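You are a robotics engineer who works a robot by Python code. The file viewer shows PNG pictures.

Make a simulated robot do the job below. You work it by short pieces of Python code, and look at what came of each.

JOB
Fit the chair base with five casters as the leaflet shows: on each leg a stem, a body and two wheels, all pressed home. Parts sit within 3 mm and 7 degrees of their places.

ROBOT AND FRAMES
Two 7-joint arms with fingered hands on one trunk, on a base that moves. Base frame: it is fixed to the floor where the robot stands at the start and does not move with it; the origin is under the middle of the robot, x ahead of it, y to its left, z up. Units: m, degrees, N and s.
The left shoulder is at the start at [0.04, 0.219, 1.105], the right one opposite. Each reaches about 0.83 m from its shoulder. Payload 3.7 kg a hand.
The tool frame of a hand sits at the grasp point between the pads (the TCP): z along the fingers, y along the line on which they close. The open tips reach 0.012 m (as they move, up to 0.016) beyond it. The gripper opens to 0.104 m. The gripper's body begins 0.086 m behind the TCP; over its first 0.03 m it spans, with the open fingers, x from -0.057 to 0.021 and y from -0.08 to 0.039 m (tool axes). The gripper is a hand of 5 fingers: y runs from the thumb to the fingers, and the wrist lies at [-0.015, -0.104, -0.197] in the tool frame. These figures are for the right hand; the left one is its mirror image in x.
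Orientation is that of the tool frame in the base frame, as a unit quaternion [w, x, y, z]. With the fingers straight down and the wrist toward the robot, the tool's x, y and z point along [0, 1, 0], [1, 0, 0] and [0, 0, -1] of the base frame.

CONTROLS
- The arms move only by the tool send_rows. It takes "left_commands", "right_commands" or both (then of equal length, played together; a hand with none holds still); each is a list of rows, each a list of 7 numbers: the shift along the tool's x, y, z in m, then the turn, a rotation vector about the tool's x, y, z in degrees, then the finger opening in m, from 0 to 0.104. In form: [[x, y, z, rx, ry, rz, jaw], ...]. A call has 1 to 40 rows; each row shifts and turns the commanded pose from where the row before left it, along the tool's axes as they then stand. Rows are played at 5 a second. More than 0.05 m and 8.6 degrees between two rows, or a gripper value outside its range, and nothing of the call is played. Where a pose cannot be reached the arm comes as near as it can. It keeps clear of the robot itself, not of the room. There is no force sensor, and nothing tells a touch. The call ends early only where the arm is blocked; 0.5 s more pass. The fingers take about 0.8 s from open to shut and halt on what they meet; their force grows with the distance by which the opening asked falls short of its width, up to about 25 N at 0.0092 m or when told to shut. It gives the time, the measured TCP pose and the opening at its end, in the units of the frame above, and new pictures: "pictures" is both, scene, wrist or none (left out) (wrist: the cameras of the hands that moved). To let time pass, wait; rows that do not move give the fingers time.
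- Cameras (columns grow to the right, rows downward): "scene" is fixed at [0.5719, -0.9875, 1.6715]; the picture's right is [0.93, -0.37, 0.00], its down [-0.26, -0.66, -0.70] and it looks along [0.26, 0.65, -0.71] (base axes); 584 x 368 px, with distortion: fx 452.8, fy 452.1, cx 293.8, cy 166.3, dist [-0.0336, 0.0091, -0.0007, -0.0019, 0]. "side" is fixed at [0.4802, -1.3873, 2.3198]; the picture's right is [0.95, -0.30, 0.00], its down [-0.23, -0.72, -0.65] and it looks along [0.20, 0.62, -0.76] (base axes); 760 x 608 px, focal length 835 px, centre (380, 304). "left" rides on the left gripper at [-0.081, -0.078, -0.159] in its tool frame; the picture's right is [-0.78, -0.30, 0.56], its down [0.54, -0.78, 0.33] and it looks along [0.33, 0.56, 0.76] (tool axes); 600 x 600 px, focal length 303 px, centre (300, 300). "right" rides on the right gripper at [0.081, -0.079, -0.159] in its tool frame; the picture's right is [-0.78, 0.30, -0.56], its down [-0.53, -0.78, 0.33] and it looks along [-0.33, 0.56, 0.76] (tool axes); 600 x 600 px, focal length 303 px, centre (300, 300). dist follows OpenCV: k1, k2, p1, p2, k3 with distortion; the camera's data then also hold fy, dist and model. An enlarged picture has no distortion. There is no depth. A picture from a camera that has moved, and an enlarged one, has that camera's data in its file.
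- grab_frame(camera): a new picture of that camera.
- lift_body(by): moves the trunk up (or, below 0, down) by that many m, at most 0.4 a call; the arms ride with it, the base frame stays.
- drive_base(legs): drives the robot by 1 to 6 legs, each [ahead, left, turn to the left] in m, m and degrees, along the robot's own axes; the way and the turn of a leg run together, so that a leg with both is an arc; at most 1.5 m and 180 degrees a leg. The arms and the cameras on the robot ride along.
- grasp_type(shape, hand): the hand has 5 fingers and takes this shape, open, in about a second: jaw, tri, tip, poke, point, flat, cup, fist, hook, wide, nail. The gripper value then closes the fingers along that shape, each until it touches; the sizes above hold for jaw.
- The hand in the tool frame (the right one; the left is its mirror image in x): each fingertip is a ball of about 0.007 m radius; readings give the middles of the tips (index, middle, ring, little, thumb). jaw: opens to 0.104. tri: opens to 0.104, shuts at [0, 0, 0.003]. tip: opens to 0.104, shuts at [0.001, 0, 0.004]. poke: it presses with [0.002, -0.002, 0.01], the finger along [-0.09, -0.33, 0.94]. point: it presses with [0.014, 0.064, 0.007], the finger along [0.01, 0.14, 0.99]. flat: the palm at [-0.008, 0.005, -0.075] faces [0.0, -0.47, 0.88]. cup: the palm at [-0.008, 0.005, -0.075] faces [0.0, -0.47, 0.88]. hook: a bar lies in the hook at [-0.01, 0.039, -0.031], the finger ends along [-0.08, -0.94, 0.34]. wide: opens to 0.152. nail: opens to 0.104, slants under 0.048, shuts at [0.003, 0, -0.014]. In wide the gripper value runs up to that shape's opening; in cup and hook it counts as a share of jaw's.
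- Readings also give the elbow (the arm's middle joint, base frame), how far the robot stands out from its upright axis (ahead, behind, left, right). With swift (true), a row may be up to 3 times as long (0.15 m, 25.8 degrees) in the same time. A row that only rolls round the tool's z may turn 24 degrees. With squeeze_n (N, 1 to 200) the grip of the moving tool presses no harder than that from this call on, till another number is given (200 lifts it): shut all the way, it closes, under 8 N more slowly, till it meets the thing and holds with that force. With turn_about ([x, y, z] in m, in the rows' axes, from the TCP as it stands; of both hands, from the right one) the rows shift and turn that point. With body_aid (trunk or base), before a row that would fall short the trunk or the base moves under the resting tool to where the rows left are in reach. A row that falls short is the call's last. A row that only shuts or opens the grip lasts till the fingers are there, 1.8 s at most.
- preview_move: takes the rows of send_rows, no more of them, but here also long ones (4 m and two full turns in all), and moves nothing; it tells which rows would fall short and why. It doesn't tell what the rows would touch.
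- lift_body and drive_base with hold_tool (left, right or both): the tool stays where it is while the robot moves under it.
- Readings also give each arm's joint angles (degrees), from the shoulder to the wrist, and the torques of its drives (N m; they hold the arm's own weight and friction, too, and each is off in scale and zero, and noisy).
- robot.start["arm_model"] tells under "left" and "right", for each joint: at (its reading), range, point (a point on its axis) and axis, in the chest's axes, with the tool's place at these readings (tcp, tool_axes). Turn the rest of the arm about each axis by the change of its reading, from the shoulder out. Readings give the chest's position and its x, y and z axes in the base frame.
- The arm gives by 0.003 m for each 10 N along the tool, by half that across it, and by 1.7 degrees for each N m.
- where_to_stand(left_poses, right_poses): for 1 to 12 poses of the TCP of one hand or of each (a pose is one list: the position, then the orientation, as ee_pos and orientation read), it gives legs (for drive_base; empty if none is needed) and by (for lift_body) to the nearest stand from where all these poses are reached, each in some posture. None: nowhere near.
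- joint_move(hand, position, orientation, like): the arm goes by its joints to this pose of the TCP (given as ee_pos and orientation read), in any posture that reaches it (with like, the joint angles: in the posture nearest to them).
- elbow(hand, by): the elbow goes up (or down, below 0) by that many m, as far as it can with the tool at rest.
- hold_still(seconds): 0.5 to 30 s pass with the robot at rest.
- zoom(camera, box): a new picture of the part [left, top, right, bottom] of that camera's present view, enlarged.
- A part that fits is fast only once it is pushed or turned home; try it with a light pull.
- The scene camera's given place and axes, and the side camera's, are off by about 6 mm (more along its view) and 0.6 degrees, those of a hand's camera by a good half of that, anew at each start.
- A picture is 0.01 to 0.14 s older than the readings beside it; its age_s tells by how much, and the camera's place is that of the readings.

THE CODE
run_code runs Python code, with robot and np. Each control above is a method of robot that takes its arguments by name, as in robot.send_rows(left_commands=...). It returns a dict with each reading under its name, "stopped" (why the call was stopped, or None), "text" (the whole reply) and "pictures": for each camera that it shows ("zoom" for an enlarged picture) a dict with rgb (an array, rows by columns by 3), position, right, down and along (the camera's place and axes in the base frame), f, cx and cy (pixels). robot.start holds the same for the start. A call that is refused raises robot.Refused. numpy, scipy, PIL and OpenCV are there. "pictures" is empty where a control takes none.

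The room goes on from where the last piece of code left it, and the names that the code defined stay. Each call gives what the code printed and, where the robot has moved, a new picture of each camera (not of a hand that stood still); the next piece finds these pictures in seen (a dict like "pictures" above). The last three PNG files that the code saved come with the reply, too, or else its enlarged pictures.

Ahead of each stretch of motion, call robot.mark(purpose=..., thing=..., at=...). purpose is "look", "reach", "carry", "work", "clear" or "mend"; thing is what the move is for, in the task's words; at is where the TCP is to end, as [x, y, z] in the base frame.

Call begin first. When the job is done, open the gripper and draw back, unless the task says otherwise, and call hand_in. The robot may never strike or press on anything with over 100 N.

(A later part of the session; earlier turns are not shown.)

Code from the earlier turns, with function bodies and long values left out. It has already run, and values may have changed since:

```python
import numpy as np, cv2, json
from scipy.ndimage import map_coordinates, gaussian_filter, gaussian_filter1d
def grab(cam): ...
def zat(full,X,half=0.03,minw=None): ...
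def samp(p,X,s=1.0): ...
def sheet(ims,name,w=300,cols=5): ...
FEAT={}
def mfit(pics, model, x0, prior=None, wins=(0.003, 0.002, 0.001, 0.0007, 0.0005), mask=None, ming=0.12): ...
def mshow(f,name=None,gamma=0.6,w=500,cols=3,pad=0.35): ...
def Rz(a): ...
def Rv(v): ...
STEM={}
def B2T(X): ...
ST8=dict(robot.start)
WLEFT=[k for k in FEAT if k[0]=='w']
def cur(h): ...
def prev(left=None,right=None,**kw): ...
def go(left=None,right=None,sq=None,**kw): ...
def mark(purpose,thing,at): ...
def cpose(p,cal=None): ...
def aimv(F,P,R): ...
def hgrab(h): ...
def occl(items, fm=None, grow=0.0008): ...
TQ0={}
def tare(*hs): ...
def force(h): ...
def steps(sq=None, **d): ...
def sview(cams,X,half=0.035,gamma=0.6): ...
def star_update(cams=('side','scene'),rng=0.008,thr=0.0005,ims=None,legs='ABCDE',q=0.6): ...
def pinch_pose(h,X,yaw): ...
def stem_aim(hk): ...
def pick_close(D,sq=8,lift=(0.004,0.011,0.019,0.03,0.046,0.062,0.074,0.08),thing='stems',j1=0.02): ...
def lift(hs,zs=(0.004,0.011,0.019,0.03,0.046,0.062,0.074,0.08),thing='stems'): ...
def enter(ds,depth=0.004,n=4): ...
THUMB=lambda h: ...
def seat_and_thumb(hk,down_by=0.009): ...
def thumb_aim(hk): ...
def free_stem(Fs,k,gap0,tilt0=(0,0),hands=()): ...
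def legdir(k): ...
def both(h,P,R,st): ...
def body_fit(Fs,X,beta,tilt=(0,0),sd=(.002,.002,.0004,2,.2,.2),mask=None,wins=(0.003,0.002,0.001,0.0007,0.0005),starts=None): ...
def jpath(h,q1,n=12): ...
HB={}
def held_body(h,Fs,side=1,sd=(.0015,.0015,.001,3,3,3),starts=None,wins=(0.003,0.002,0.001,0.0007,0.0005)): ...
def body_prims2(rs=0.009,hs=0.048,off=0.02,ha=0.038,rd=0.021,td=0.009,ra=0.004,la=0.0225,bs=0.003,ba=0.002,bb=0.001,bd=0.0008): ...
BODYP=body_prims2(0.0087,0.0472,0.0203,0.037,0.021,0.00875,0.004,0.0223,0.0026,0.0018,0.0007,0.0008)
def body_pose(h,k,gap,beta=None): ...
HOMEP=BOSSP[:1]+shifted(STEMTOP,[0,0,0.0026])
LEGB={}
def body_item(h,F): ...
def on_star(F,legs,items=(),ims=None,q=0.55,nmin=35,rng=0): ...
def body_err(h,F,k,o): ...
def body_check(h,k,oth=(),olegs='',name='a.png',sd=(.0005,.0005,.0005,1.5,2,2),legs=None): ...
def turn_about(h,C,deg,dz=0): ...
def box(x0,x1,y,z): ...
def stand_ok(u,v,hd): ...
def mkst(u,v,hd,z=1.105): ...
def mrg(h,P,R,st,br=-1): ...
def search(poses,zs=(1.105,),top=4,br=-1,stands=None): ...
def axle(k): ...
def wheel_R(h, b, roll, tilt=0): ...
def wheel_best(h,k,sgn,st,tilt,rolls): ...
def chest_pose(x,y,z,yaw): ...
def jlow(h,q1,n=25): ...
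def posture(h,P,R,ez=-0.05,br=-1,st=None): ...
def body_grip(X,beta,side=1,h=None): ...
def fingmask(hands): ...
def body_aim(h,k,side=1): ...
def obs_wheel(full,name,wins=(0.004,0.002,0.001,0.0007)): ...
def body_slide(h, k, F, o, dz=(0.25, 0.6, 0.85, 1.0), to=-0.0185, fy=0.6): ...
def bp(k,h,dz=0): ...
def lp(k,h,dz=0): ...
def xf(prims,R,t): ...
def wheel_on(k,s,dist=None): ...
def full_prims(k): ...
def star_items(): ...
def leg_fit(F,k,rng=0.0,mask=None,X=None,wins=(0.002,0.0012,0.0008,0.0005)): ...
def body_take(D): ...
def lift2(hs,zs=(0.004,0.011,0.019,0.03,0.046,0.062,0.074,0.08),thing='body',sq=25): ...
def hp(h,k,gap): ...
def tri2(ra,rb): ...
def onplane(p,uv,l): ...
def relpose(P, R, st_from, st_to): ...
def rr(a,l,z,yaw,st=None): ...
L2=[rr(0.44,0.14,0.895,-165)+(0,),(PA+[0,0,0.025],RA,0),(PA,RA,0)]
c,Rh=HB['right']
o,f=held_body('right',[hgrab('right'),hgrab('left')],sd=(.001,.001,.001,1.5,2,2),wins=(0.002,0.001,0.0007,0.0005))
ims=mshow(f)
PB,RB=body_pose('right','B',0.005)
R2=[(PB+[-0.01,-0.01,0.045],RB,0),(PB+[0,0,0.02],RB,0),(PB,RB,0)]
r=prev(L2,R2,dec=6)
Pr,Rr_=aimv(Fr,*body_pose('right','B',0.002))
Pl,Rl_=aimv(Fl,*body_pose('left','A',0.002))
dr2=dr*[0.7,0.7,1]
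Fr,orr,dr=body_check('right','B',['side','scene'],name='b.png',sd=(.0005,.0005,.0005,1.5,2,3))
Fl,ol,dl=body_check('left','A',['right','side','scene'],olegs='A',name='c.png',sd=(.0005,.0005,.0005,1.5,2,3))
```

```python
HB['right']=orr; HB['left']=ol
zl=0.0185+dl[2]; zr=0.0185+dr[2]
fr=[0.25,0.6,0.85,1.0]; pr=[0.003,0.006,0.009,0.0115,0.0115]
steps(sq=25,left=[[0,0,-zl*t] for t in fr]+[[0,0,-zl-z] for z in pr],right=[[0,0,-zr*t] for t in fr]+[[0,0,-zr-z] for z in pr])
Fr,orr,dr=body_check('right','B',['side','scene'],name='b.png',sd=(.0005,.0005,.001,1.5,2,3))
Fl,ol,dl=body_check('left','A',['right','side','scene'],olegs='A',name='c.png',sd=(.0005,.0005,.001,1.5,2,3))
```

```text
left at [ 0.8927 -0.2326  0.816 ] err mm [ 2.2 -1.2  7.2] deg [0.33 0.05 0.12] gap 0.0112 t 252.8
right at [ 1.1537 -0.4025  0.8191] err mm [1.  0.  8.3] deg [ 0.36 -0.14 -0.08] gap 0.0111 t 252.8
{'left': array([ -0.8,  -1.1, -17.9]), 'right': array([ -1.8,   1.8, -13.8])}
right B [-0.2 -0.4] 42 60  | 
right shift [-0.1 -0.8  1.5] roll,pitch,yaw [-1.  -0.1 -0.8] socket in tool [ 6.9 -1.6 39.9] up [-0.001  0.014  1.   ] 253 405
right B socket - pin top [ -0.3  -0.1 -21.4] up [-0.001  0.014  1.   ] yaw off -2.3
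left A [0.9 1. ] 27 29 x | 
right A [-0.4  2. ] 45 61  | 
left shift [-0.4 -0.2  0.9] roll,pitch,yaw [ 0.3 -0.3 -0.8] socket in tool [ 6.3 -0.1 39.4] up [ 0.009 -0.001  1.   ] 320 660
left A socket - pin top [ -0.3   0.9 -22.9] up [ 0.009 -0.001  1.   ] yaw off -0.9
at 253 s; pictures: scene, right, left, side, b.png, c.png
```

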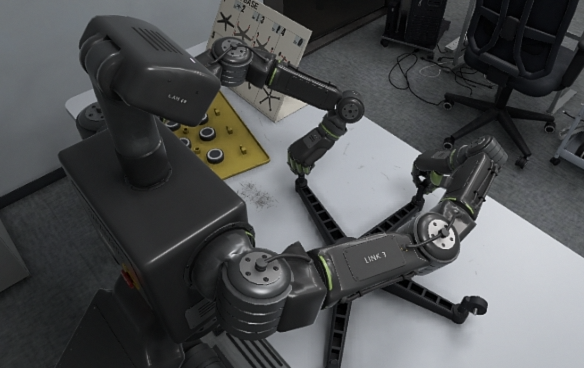

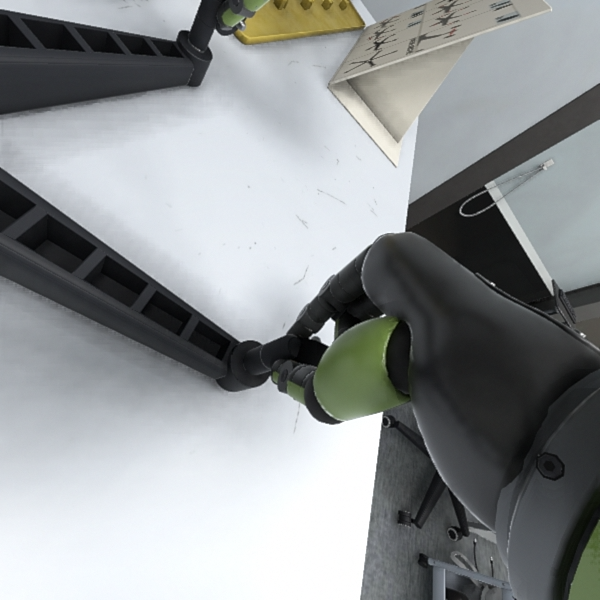

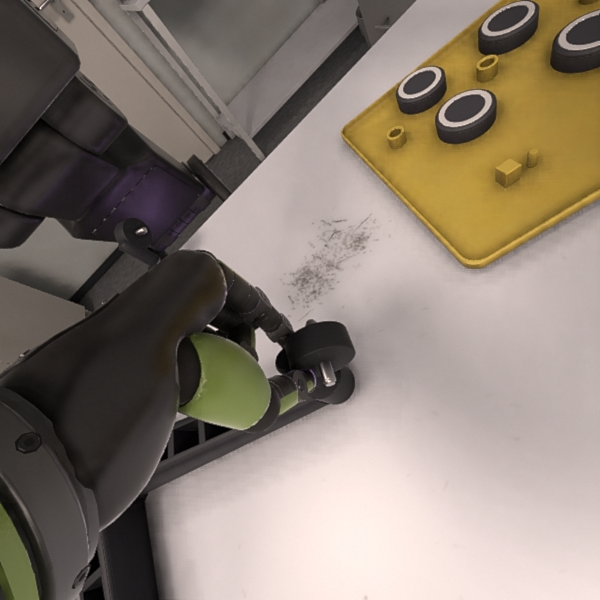

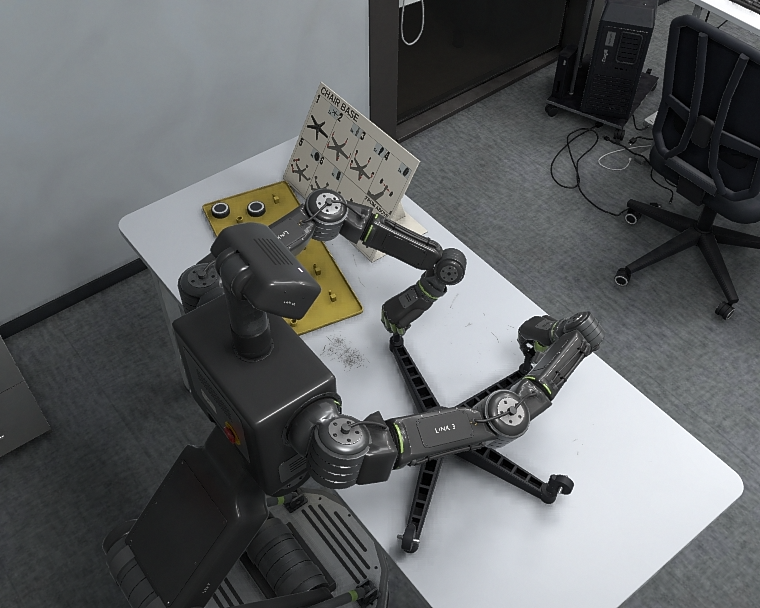

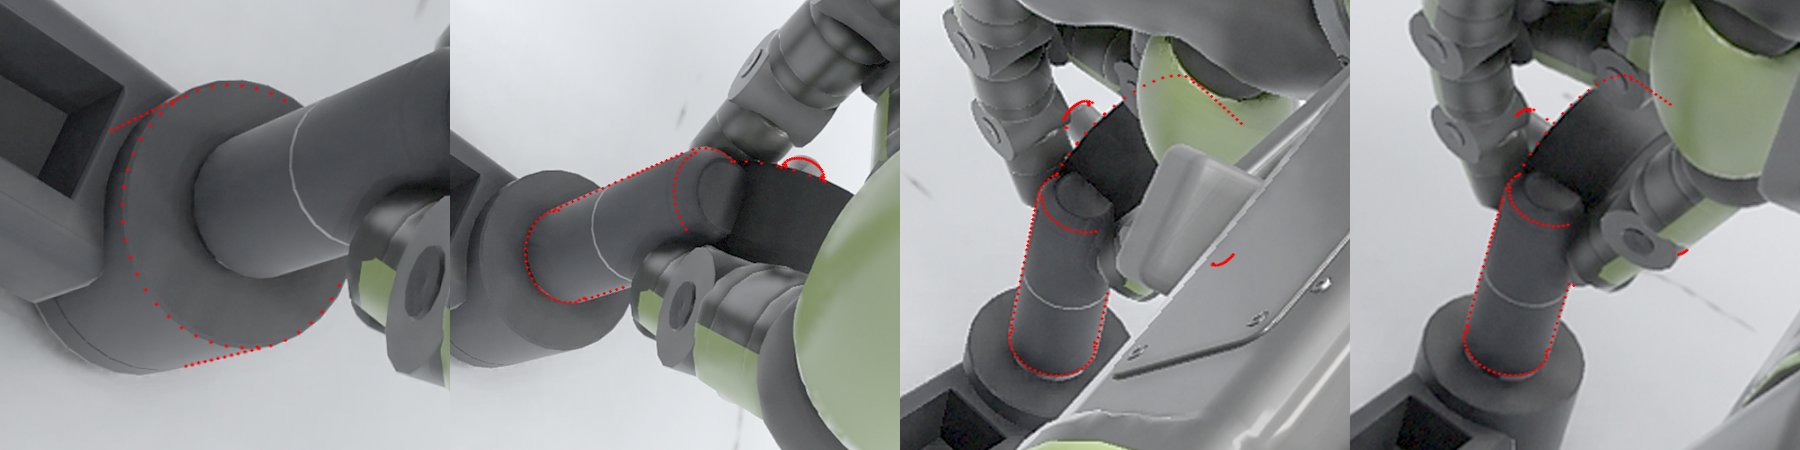

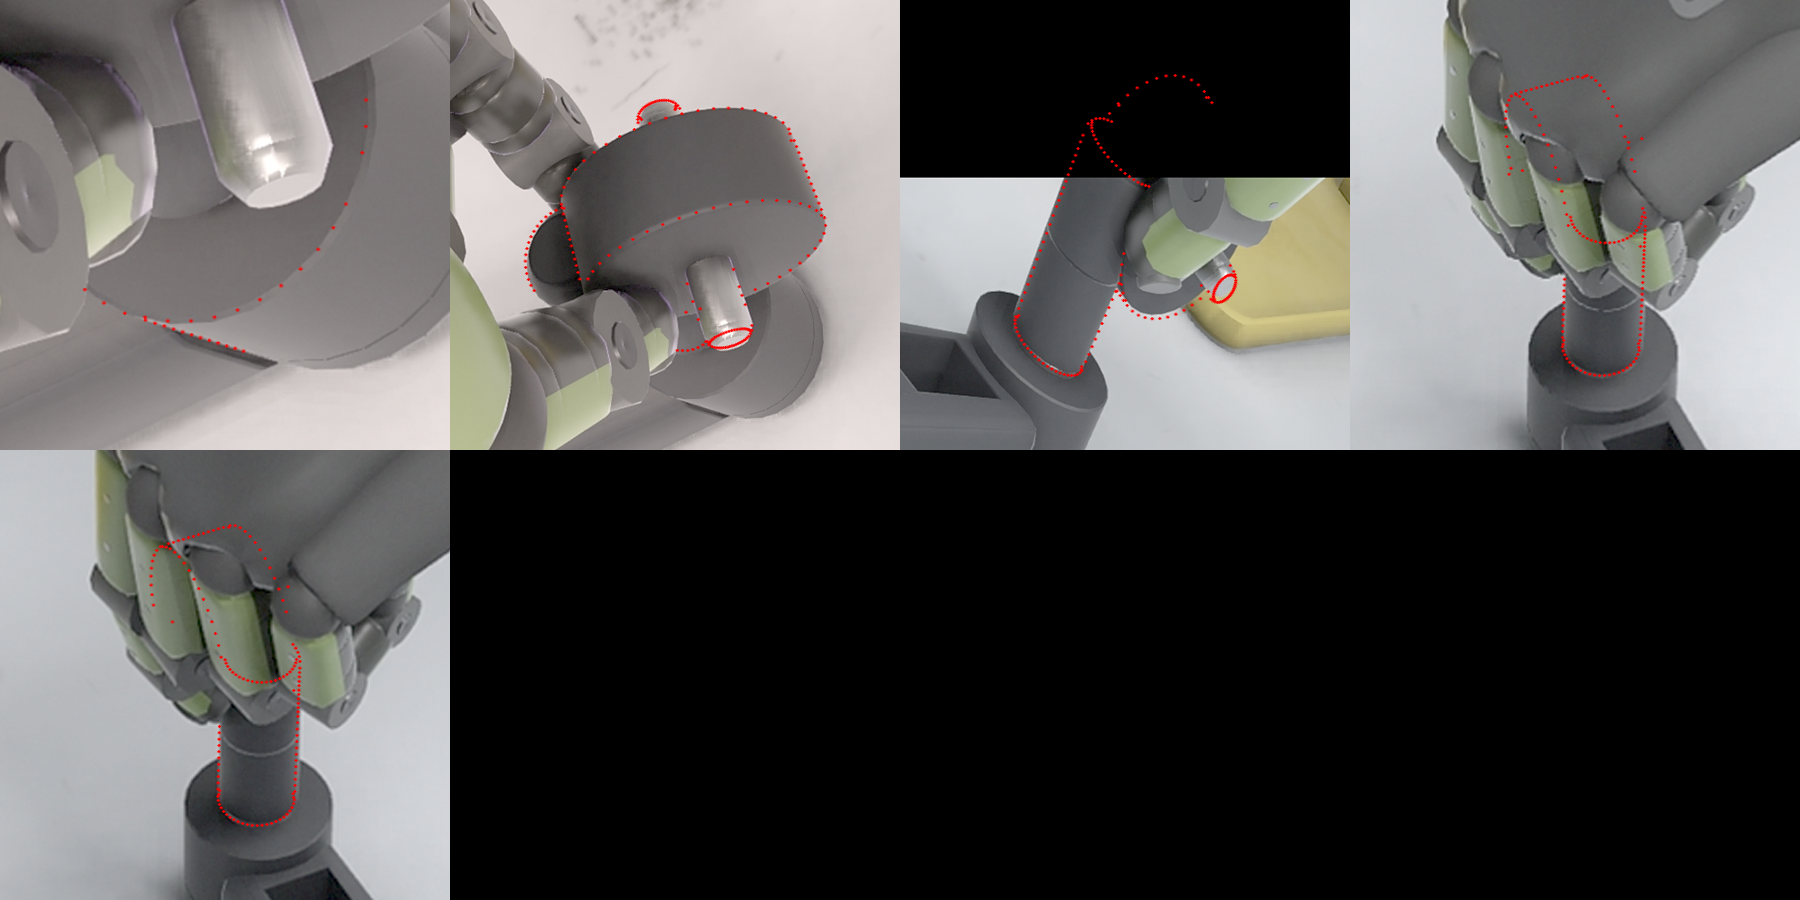

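```python
XB=FEAT['hB']+[0,0,0.004]; ims=sview(['side','scene'],XB,0.018,0.5)
steps(sq=25,right=[[0,0,-0.002],[0,0,-0.004],[0,0,-0.004]]); ims+=sview(['side','scene'],XB,0.018,0.5)
steps(sq=25,left=[[0,0,z] for z in(0.004,0.008,0.011,0.011)],right=[[0,0,z] for z in(0.005,0.011,0.0155,0.0155)]); ims+=sview(['side','scene'],XB,0.018,0.5)
ims+=sview(['side','scene'],FEAT['hA']+[0,0,0.004],0.018,0.5)
sheet(ims,'a.png',400,4)
```

```text
right at [ 1.1539 -0.4022  0.8194] err mm [ 1.2  0.3 12.6] deg [ 0.48 -0.12 -0.08] gap 0.0113 t 253.5
{'right': array([ -0.2,   1.9, -20.3])}
left at [ 0.8909 -0.2333  0.8172] err mm [ 0.4 -1.9 -2.6] deg [ 0.23  0.3  -0.03] gap 0.0109 t 254.4
right at [ 1.1531 -0.4035  0.8199] err mm [ 0.4 -1.  -2.4] deg [-0.06  0.25  0.03] gap 0.0111 t 254.4
{'left': array([ 0.6, -0.4,  2.6]), 'right': array([ 1.2, -0.6,  5.6])}
at 254 s; pictures: scene, side, a.png
```

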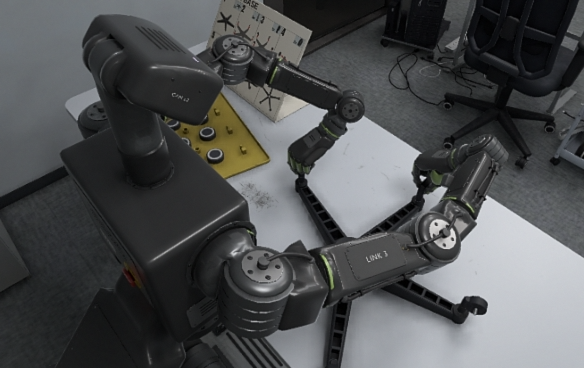

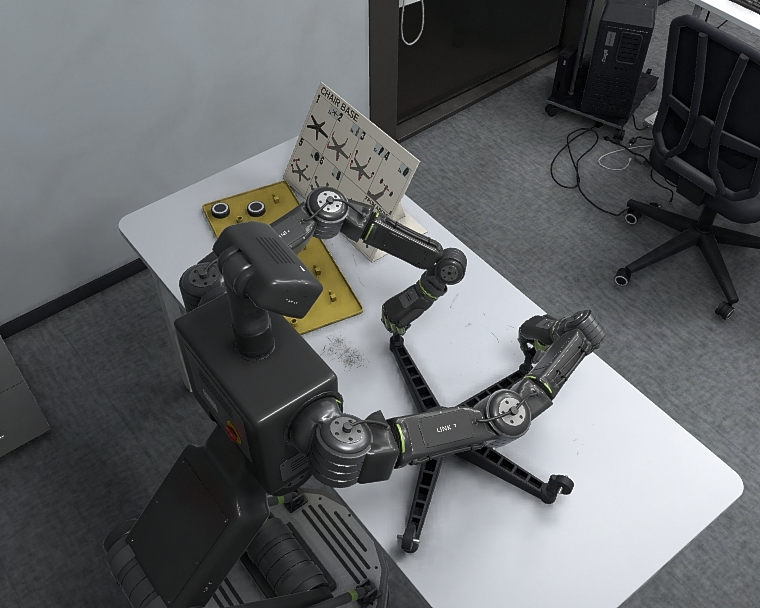

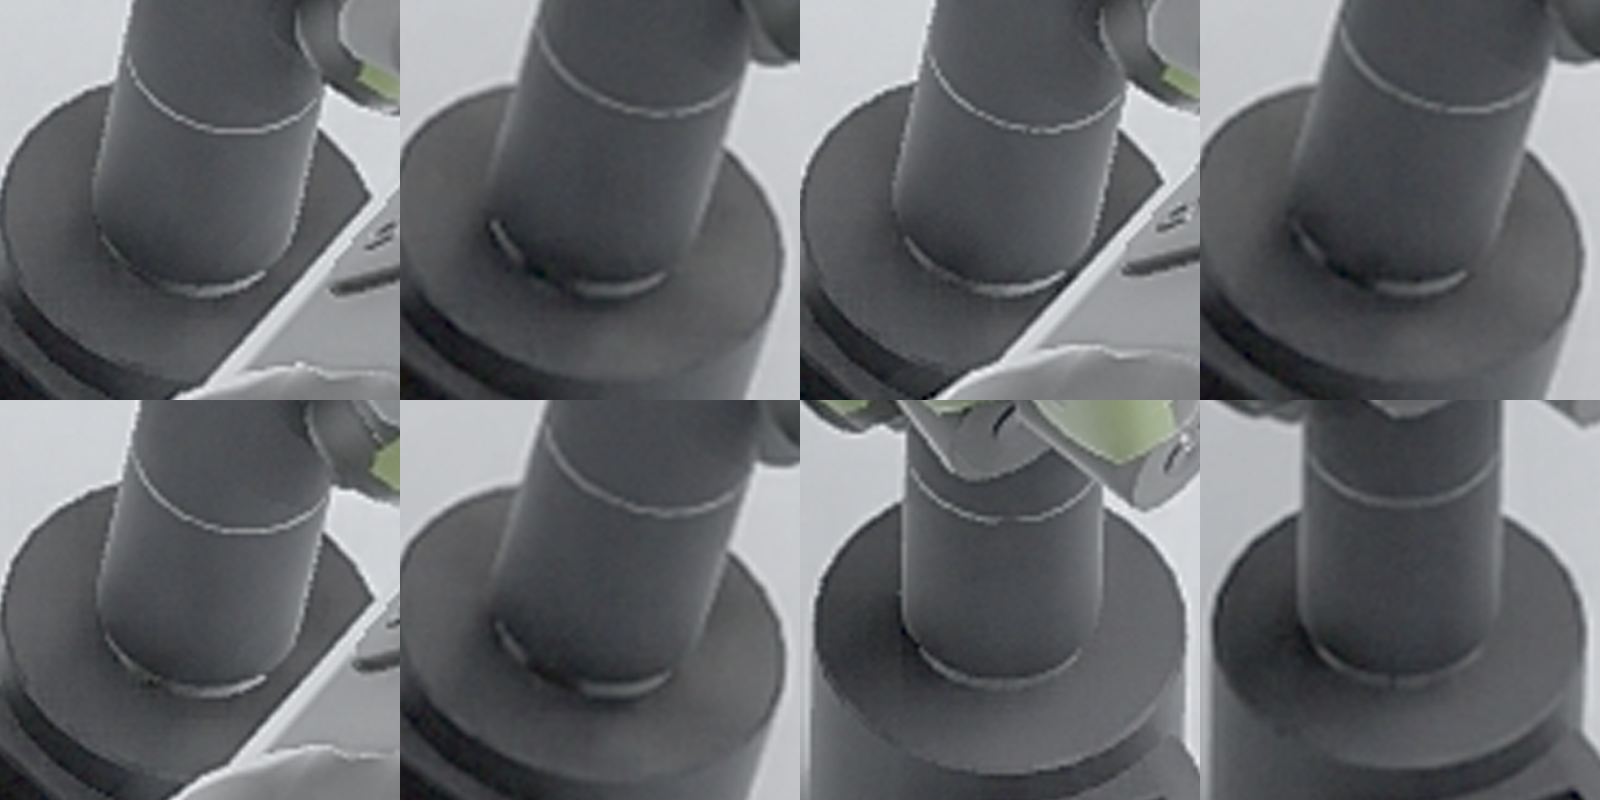

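```python
steps(sq=25,left=[[0,0,z] for z in(0.003,0.003)],right=[[0,0,-z] for z in(0.002,0.003)])
ims=sview(['side','scene'],FEAT['hA']+[0,0,0.004],0.018,0.5); sheet(ims,'a.png',400,2)
print({n:(FEAT[n].round(4),B2T(FEAT[n]).round(3)[:2]) for n in WLEFT}); print({k:STEM[k].round(3) for k in STEM})
```

```text
left at [ 0.8919 -0.2334  0.8234] err mm [ 1.4 -2.   0.6] deg [ 0.24  0.14 -0.03] gap 0.0107 t 255.7
right at [ 1.1537 -0.4035  0.8197] err mm [ 1.  -1.   0.4] deg [0.09 0.05 0.03] gap 0.0113 t 255.7
{'left': array([-0.5, -0.7, -0.7]), 'right': array([-1.5,  1.4, -1.4])}
{'wn0': (array([ 0.6325, -0.0456,  0.7633]), array([ 0.579, -0.259])), 'wf0': (array([ 0.7057, -0.0356,  0.7633]), array([ 0.651, -0.275])), 'wn1': (array([0.6278, 0.0455, 0.7633]), array([ 0.605, -0.172])), 'wf1': (array([0.7077, 0.0658, 0.7633]), array([ 0.688, -0.18 ])), 'wn2': (array([0.6169, 0.1502, 0.7633]), array([ 0.631, -0.07 ])), 'wf2': (array([0.7046, 0.1466, 0.7634]), array([ 0.712, -0.103])), 'wn3': (array([0.5928, 0.2473, 0.7634]), array([0.642, 0.03 ])), 'wf3': (array([0.6985, 0.2244, 0.7633]), array([ 0.733, -0.028])), 'wn4': (array([0.5797, 0.3564, 0.7633]), array([0.667, 0.137])), 'wf4': (array([0.6743, 0.3326, 0.7633]), array([0.747, 0.082]))}
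{0: array([ 0.676, -0.092,  0.77 ]), 1: array([0.663, 0.007, 0.77 ]), 2: array([0.649, 0.106, 0.77 ]), 3: array([0.635, 0.205, 0.77 ]), 4: array([0.622, 0.304, 0.77 ])}
at 256 s; pictures: scene, left, side, a.png
```

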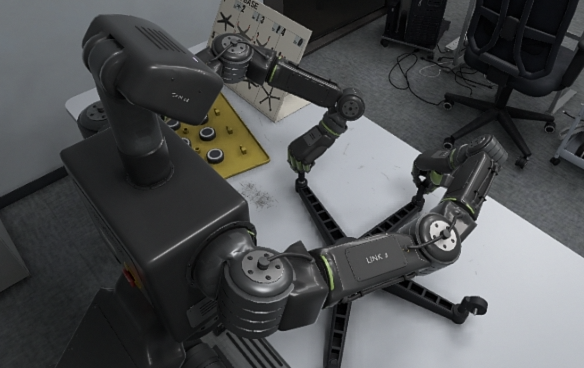

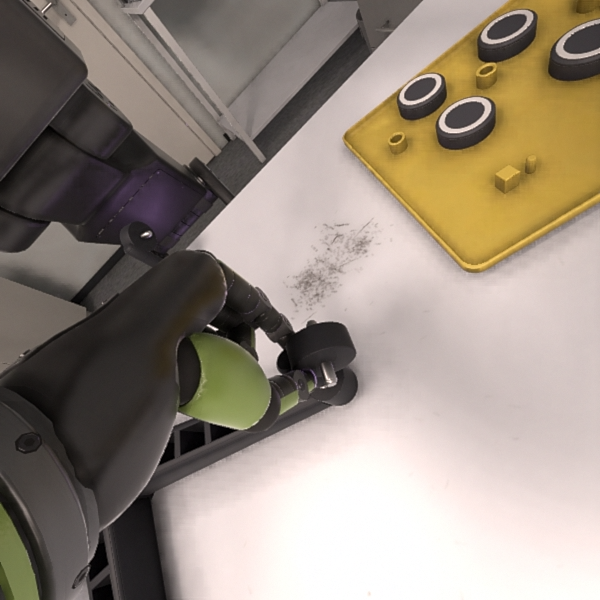

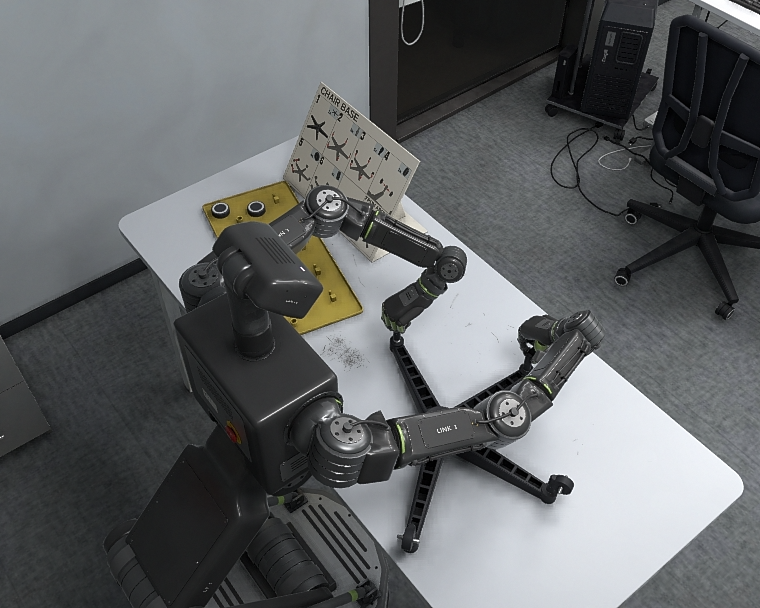

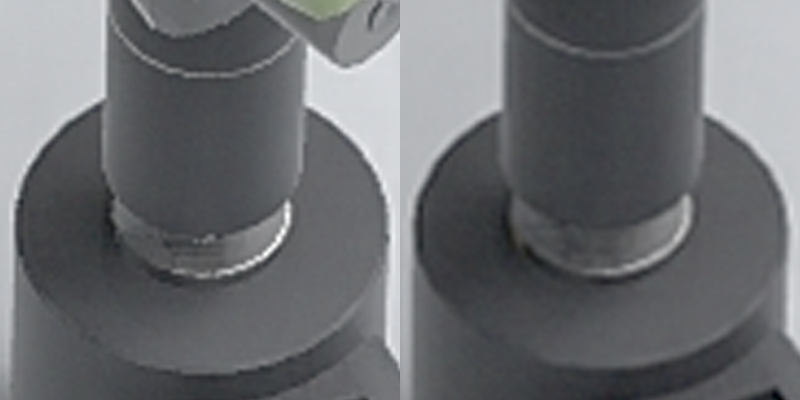

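```python
ims=[]
for c in['side','scene']:
    for k in 'ABCDE':
        s=sview([c],FEAT['h'+k]+[0,0,0.006],0.018,0.5); ims.append(s[0] if s else np.zeros((400,400,3),np.uint8))
sheet(ims,'a.png',380,5)
print(ST8['left_joint torques'],TQ0['left'])
Fl,ol,dl=body_check('left','A',['right','side','scene'],olegs='A',name='c.png',sd=(.0005,.0005,.001,1.5,2,3))
```

```text
[15.53, -0.15, 5.12, -1.16, 0.52, -0.69, -0.06] [15.87  0.66  5.5  -1.55  0.45 -0.73 -0.04]
left A [0.6 0.1] 29 34 x | 
right A [ 1.7 -1.3] 113 143  | 
left shift [0.  0.  0.5] roll,pitch,yaw [-0.1  1.4 -0.1] socket in tool [ 7.3 -0.8 39.5] up [0.002 0.029 1.   ] 346 649
left A socket - pin top [  0.2  -0.3 -15.3] up [0.002 0.029 1.   ] yaw off -0.2
at 256 s; pictures: a.png, c.png
```

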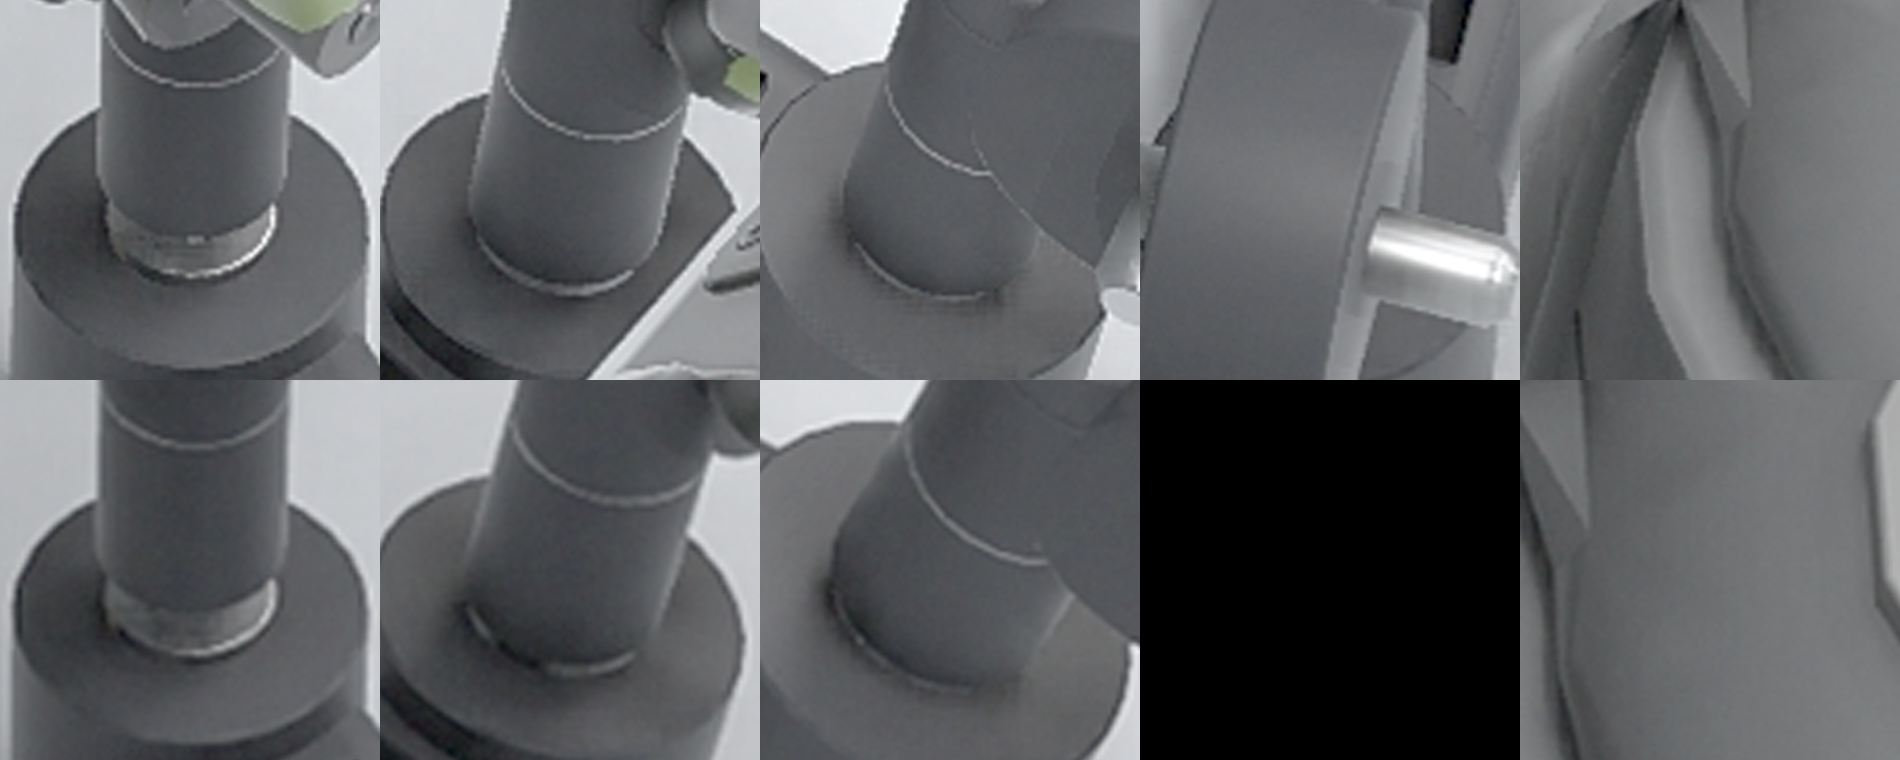

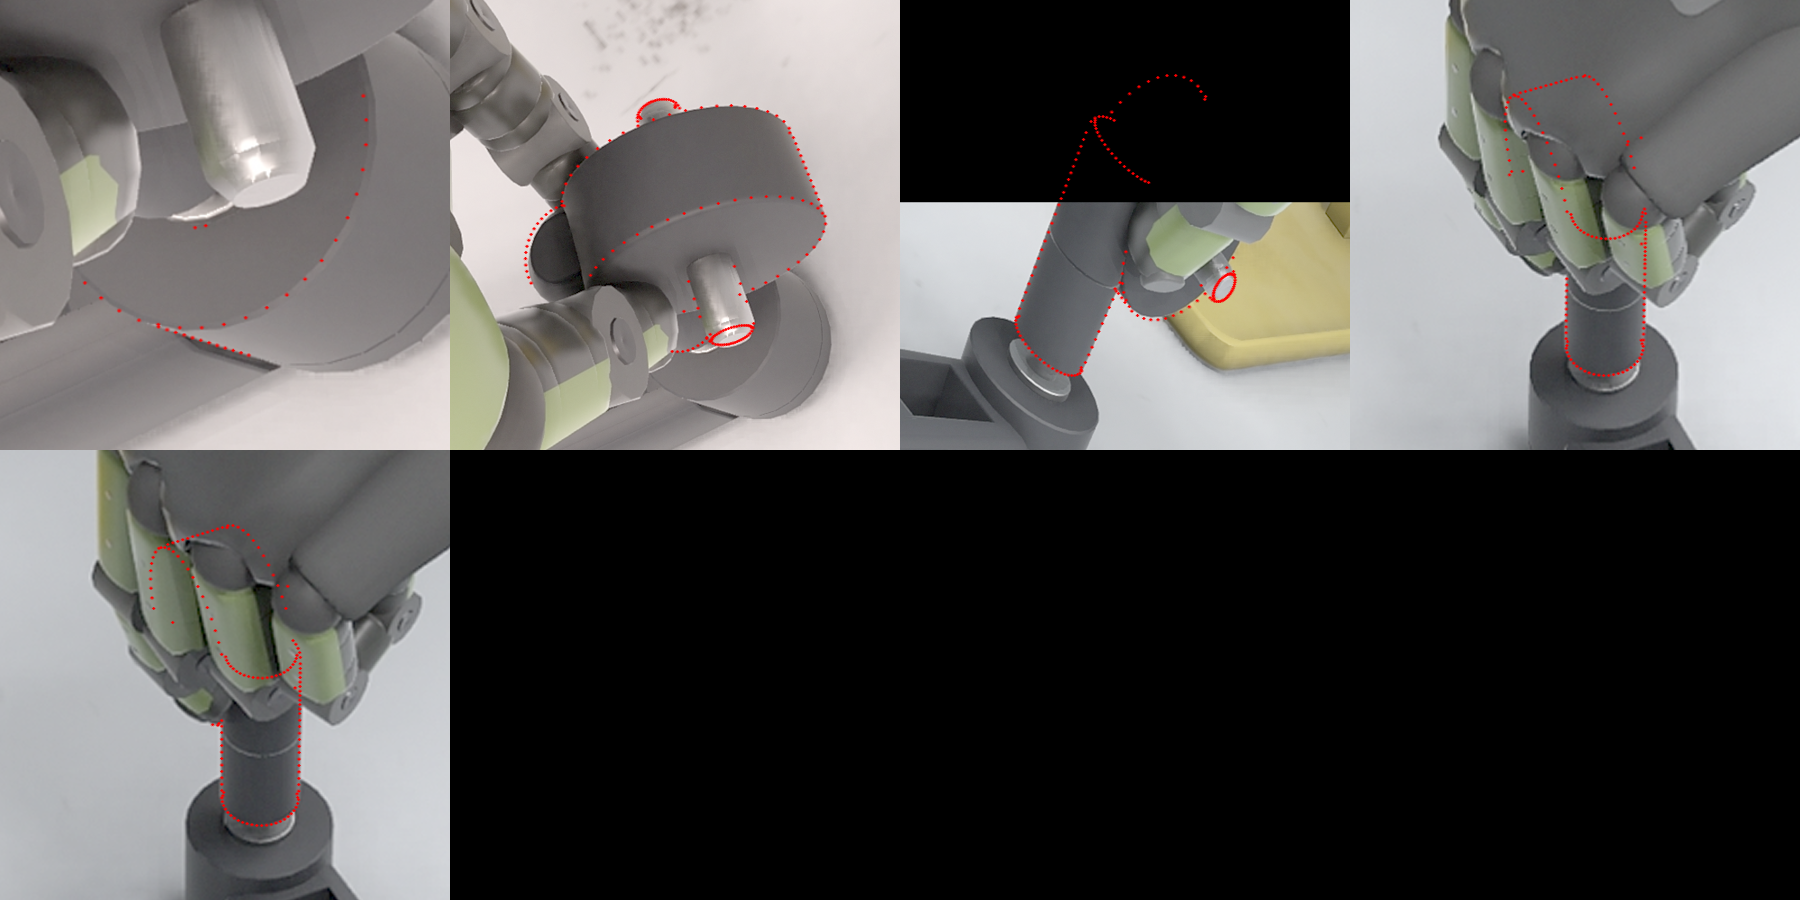

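```python
def seam(k,cams=('side','scene'),gap=0.002,show=None,hands=()):
    out=[]
    for c in cams:
        F=hgrab(c) if c in('left','right') else grab(c); X=FEAT['h'+k]; p=zat(F,X+[0,0,0.015],0.035)
        if p is None: continue
        b=LEGB[k][0] if k in LEGB else legdir(k)
        m=occl([(BODYP,Rz(b),X+[0,0,gap])],None,grow=0.001)
        f=mfit([p],lambda x:([HOMEP[0]],np.eye(3),np.r_[x,X[2]]),X[:2],[.003,.003],mask=m,wins=(0.002,0.0012,0.0008,0.0005),ming=0.05)
        X=np.r_[f['x'],X[2]]; o=cpose(p)[0]; a0=np.arctan2(*(o-X)[[1,0]]); zs=np.arange(0.012,0.034,0.00005); an=a0+np.radians(np.linspace(-40,10,26))
        G=X+np.stack([0.0087*np.cos(an)[None]+0*zs[:,None],0.0087*np.sin(an)[None]+0*zs[:,None],zs[:,None]+0*an[None]],-1)
        I=np.nanmedian(samp(p,G),axis=1); I=gaussian_filter1d(I,4)-gaussian_filter1d(I,25); i=I.argmax()
        out.append((c,round(zs[i]*1000,2),round(float(I[i]),3),f['n'],f['N'],((X-FEAT['h'+k])*1000).round(1)[:2].tolist()))
        if show is not None: show+=mshow(f,w=380,gamma=0.5)
    print(k,out); return out
ims=[]
for k in 'ABC': seam(k,gap=0.008 if k=='A' else 0.002,show=ims)
sheet(ims,'a.png',300,6)
```

```text
A [('side', np.float64(32.7), 6.309, 32, 62, [0.1, -0.3]), ('scene', np.float64(32.45), 3.535, 31, 62, [0.5, -0.5])]
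B [('side', np.float64(26.4), 6.978, 33, 62, [-0.5, -0.5]), ('scene', np.float64(26.15), 4.078, 30, 62, [-0.2, -0.8])]
C [('side', np.float64(26.2), 7.966, 38, 52, [-0.4, -0.6]), ('scene', np.float64(26.55), 6.185, 45, 59, [-0.6, -0.5])]
at 256 s; pictures: a.png
```

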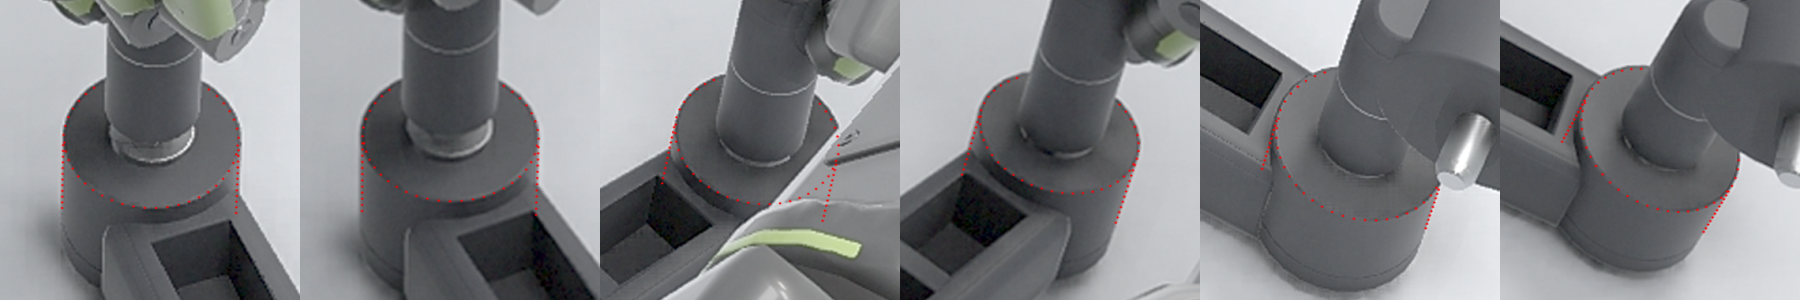

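```python
mark('mend','body',cur('left')[0]-[0,0,0.007]); tare('left'); tot=0
for dz in(0.004,0.003,0.003,0.004,0.004):
    steps(sq=25,left=[[0,0,-dz]]); tot+=dz; print('total',tot); seam('A',gap=0.003)
ims=sview(['side','scene'],FEAT['hA']+[0,0,0.004],0.018,0.5); sheet(ims,'a.png',400,2)
```

```text
left at [ 0.8928 -0.2319  0.8198] err mm [ 2.3 -0.5  1. ] deg [ 0.24  0.14 -0.03] gap 0.0107 t 256.4
{'left': array([ 0.1,  0.5, -0.7])}
total 0.004
A [('side', np.float64(33.95), 7.747, 33, 62, [0.1, -0.3]), ('scene', np.float64(28.35), 4.144, 31, 63, [0.2, -0.5])]
left at [ 0.892  -0.2327  0.8176] err mm [ 1.5 -1.3  1.8] deg [ 0.25 -0.02 -0.04] gap 0.0108 t 256.9
{'left': array([ 0. , -0.6, -3.6])}
total 0.007
A [('side', np.float64(26.8), 6.032, 29, 62, [0.1, -0.3]), ('scene', np.float64(26.8), 3.408, 29, 63, [0.2, -0.5])]
left at [ 0.8921 -0.2328  0.8173] err mm [ 1.6 -1.4  4.5] deg [ 0.32  0.06 -0.04] gap 0.0108 t 257.2
{'left': array([ 0.4, -1.6, -8.7])}
total 0.01
A [('side', np.float64(26.65), 7.119, 31, 62, [0.1, -0.3]), ('scene', np.float64(26.55), 3.685, 29, 63, [0.2, -0.5])]
left at [ 0.8915 -0.2322  0.817 ] err mm [ 1.  -0.8  8.2] deg [ 0.32  0.06 -0.04] gap 0.0114 t 257.8
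{'left': array([  0.9,   0. , -17.2])}
total 0.014
A [('side', np.float64(26.55), 7.391, 29, 62, [0.1, -0.3]), ('scene', np.float64(26.4), 3.626, 32, 62, [0.4, -0.6])]
left at [ 0.8915 -0.2322  0.8165] err mm [ 1.  -0.8 11.7] deg [0.33 0.05 0.12] gap 0.0117 t 258.3
{'left': array([  0.9,  -0.4, -23.8])}
total 0.018000000000000002
A [('side', np.float64(26.6), 6.789, 28, 62, [0.1, -0.3]), ('scene', np.float64(26.35), 3.551, 34, 63, [0.4, -0.6])]
at 258 s; pictures: scene, left, side, a.png
```

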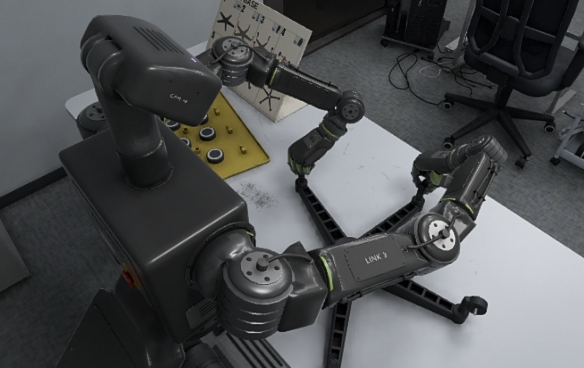

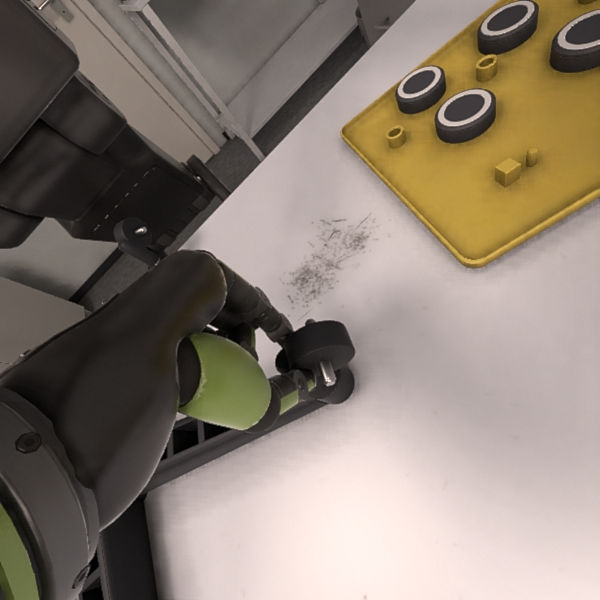

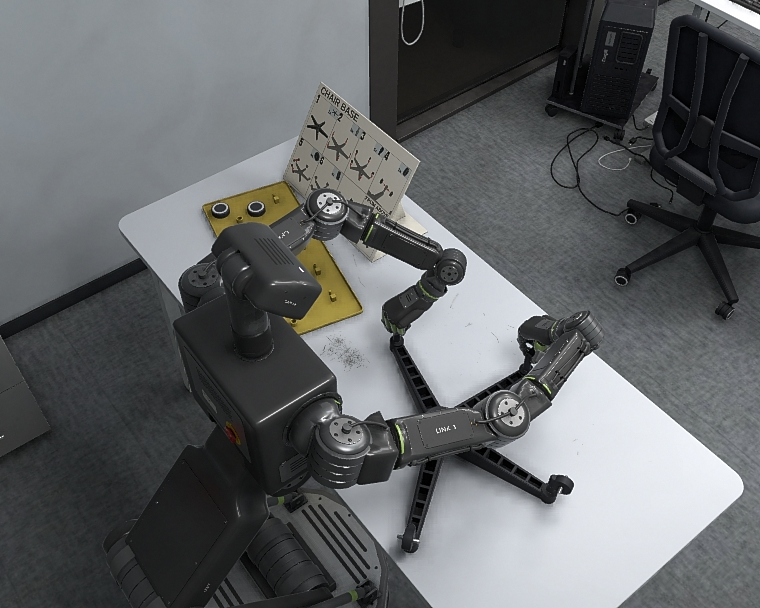

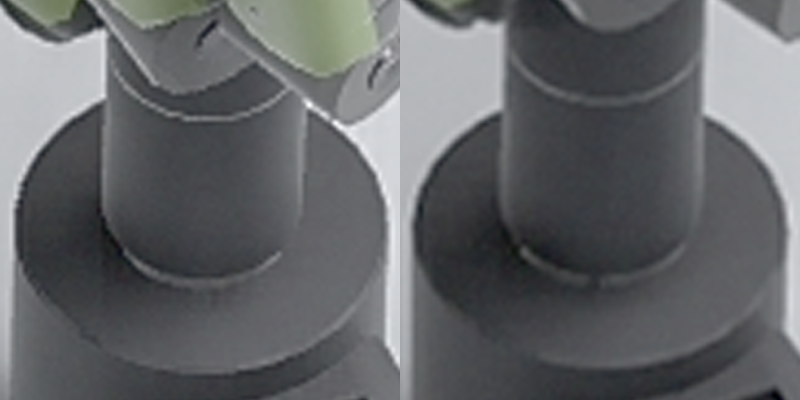

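```python
mark('work','body',cur('left')[0]+[0,0,0.012]); tare('right')
tot=0
for dzs in([0.005,0.010,0.0125],[0.0015],[0.0015],[0.0015]):
    steps(sq=25,left=[[0,0,z] for z in dzs]); tot+=dzs[-1]; print('total',tot,'right',force('right')); s=seam('A',gap=0.002)
    if s[1][1]>27.3: break
ims=sview(['side','scene'],FEAT['hA']+[0,0,0.004],0.018,0.5); sheet(ims,'a.png',400,2)
```

```text
left at [ 0.8908 -0.2325  0.8181] err mm [ 0.3 -1.1  0.8] deg [ 0.24  0.14 -0.03] gap 0.0113 t 259.2
{'left': array([-0.8, -0.7, -0.2])}
total 0.0125 right [ 2.2  1.4 -1.7]
A [('side', np.float64(26.55), 6.84, 30, 62, [0.1, -0.3]), ('scene', np.float64(26.35), 3.723, 31, 63, [0.3, -0.5])]
left at [ 0.8907 -0.2324  0.8183] err mm [ 0.2 -1.  -0.5] deg [ 0.24  0.14 -0.03] gap 0.0112 t 259.6
{'left': array([-0.6,  0.2,  2.4])}
total 0.014 right [ 2.   0.7 -1. ]
A [('side', np.float64(32.2), 5.102, 32, 62, [0.0, -0.4]), ('scene', np.float64(26.1), 3.488, 40, 63, [-0.1, -0.4])]
left at [ 0.8906 -0.2324  0.8185] err mm [ 0.1 -1.  -1.8] deg [ 0.24  0.14 -0.03] gap 0.0112 t 259.9
{'left': array([0.1, 0.7, 6.8])}
total 0.0155 right [ 1.9  0.4 -0.5]
A [('side', np.float64(32.1), 6.014, 33, 62, [-0.1, -0.2]), ('scene', np.float64(26.15), 3.382, 40, 63, [-0.1, -0.4])]
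left at [ 0.8904 -0.2316  0.8197] err mm [-0.1 -0.2 -2.1] deg [ 0.24  0.14 -0.03] gap 0.0111 t 260.2
{'left': array([-0.1,  0.9,  9.1])}
total 0.017 right [ 2.3  0.8 -0.6]
A [('side', np.float64(32.3), 5.792, 37, 62, [-0.1, -0.3]), ('scene', np.float64(26.2), 3.238, 39, 63, [-0.1, -0.4])]
at 260 s; pictures: scene, side, a.png
```

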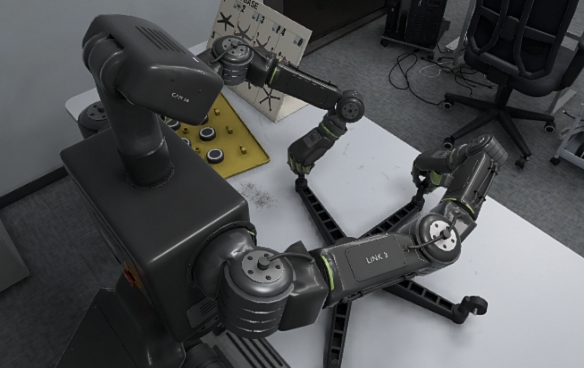

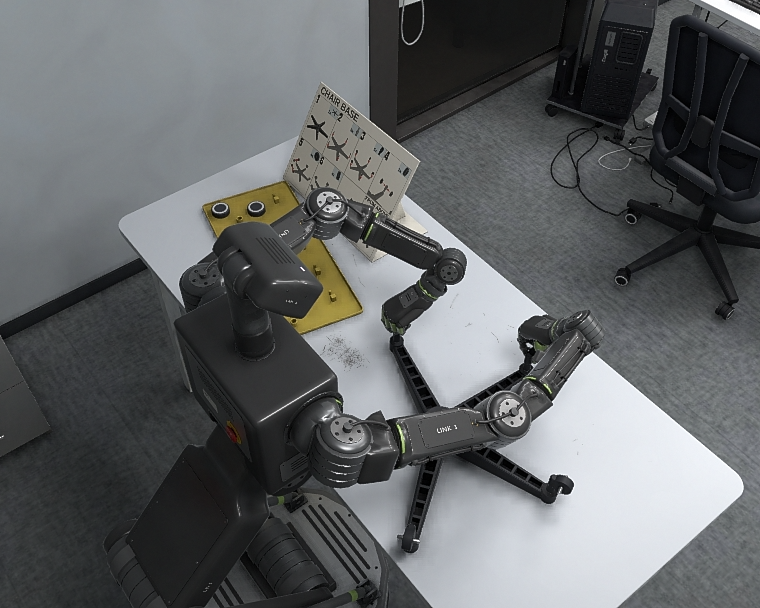

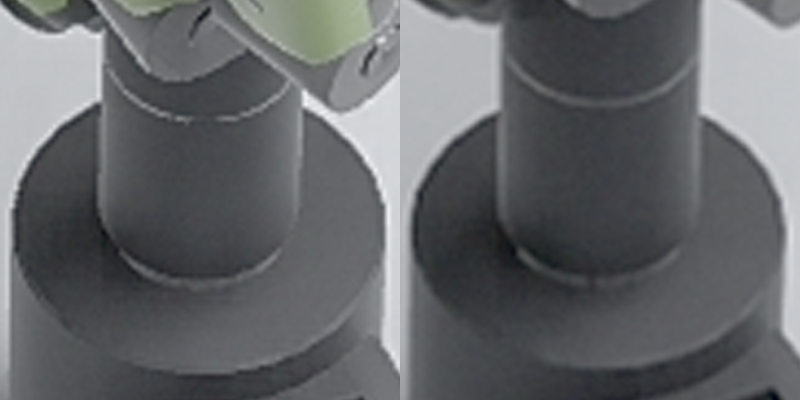

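```python
for dz in (0.0015,0.0015):
    steps(sq=25,left=[[0,0,dz],[0,0,dz]]); print('right',force('right')); s=seam('A',gap=0.002)
    if s[1][1]>27.3: break
ims=sview(['side','scene'],FEAT['hA']+[0,0,0.004],0.018,0.5); sheet(ims,'a.png',400,2)
```

```text
left at [ 0.8924 -0.2328  0.824 ] err mm [ 1.9 -1.4  0.7] deg [ 0.24  0.14 -0.03] gap 0.0111 t 260.9
{'left': array([ 0.2, -0.6,  1.1])}
right [1.5 1.1 0. ]
A [('side', np.float64(32.3), 5.42, 39, 62, [-0.1, -0.3]), ('scene', np.float64(32.3), 3.858, 39, 63, [-0.1, -0.4])]
at 261 s; pictures: scene, left, side, a.png
```

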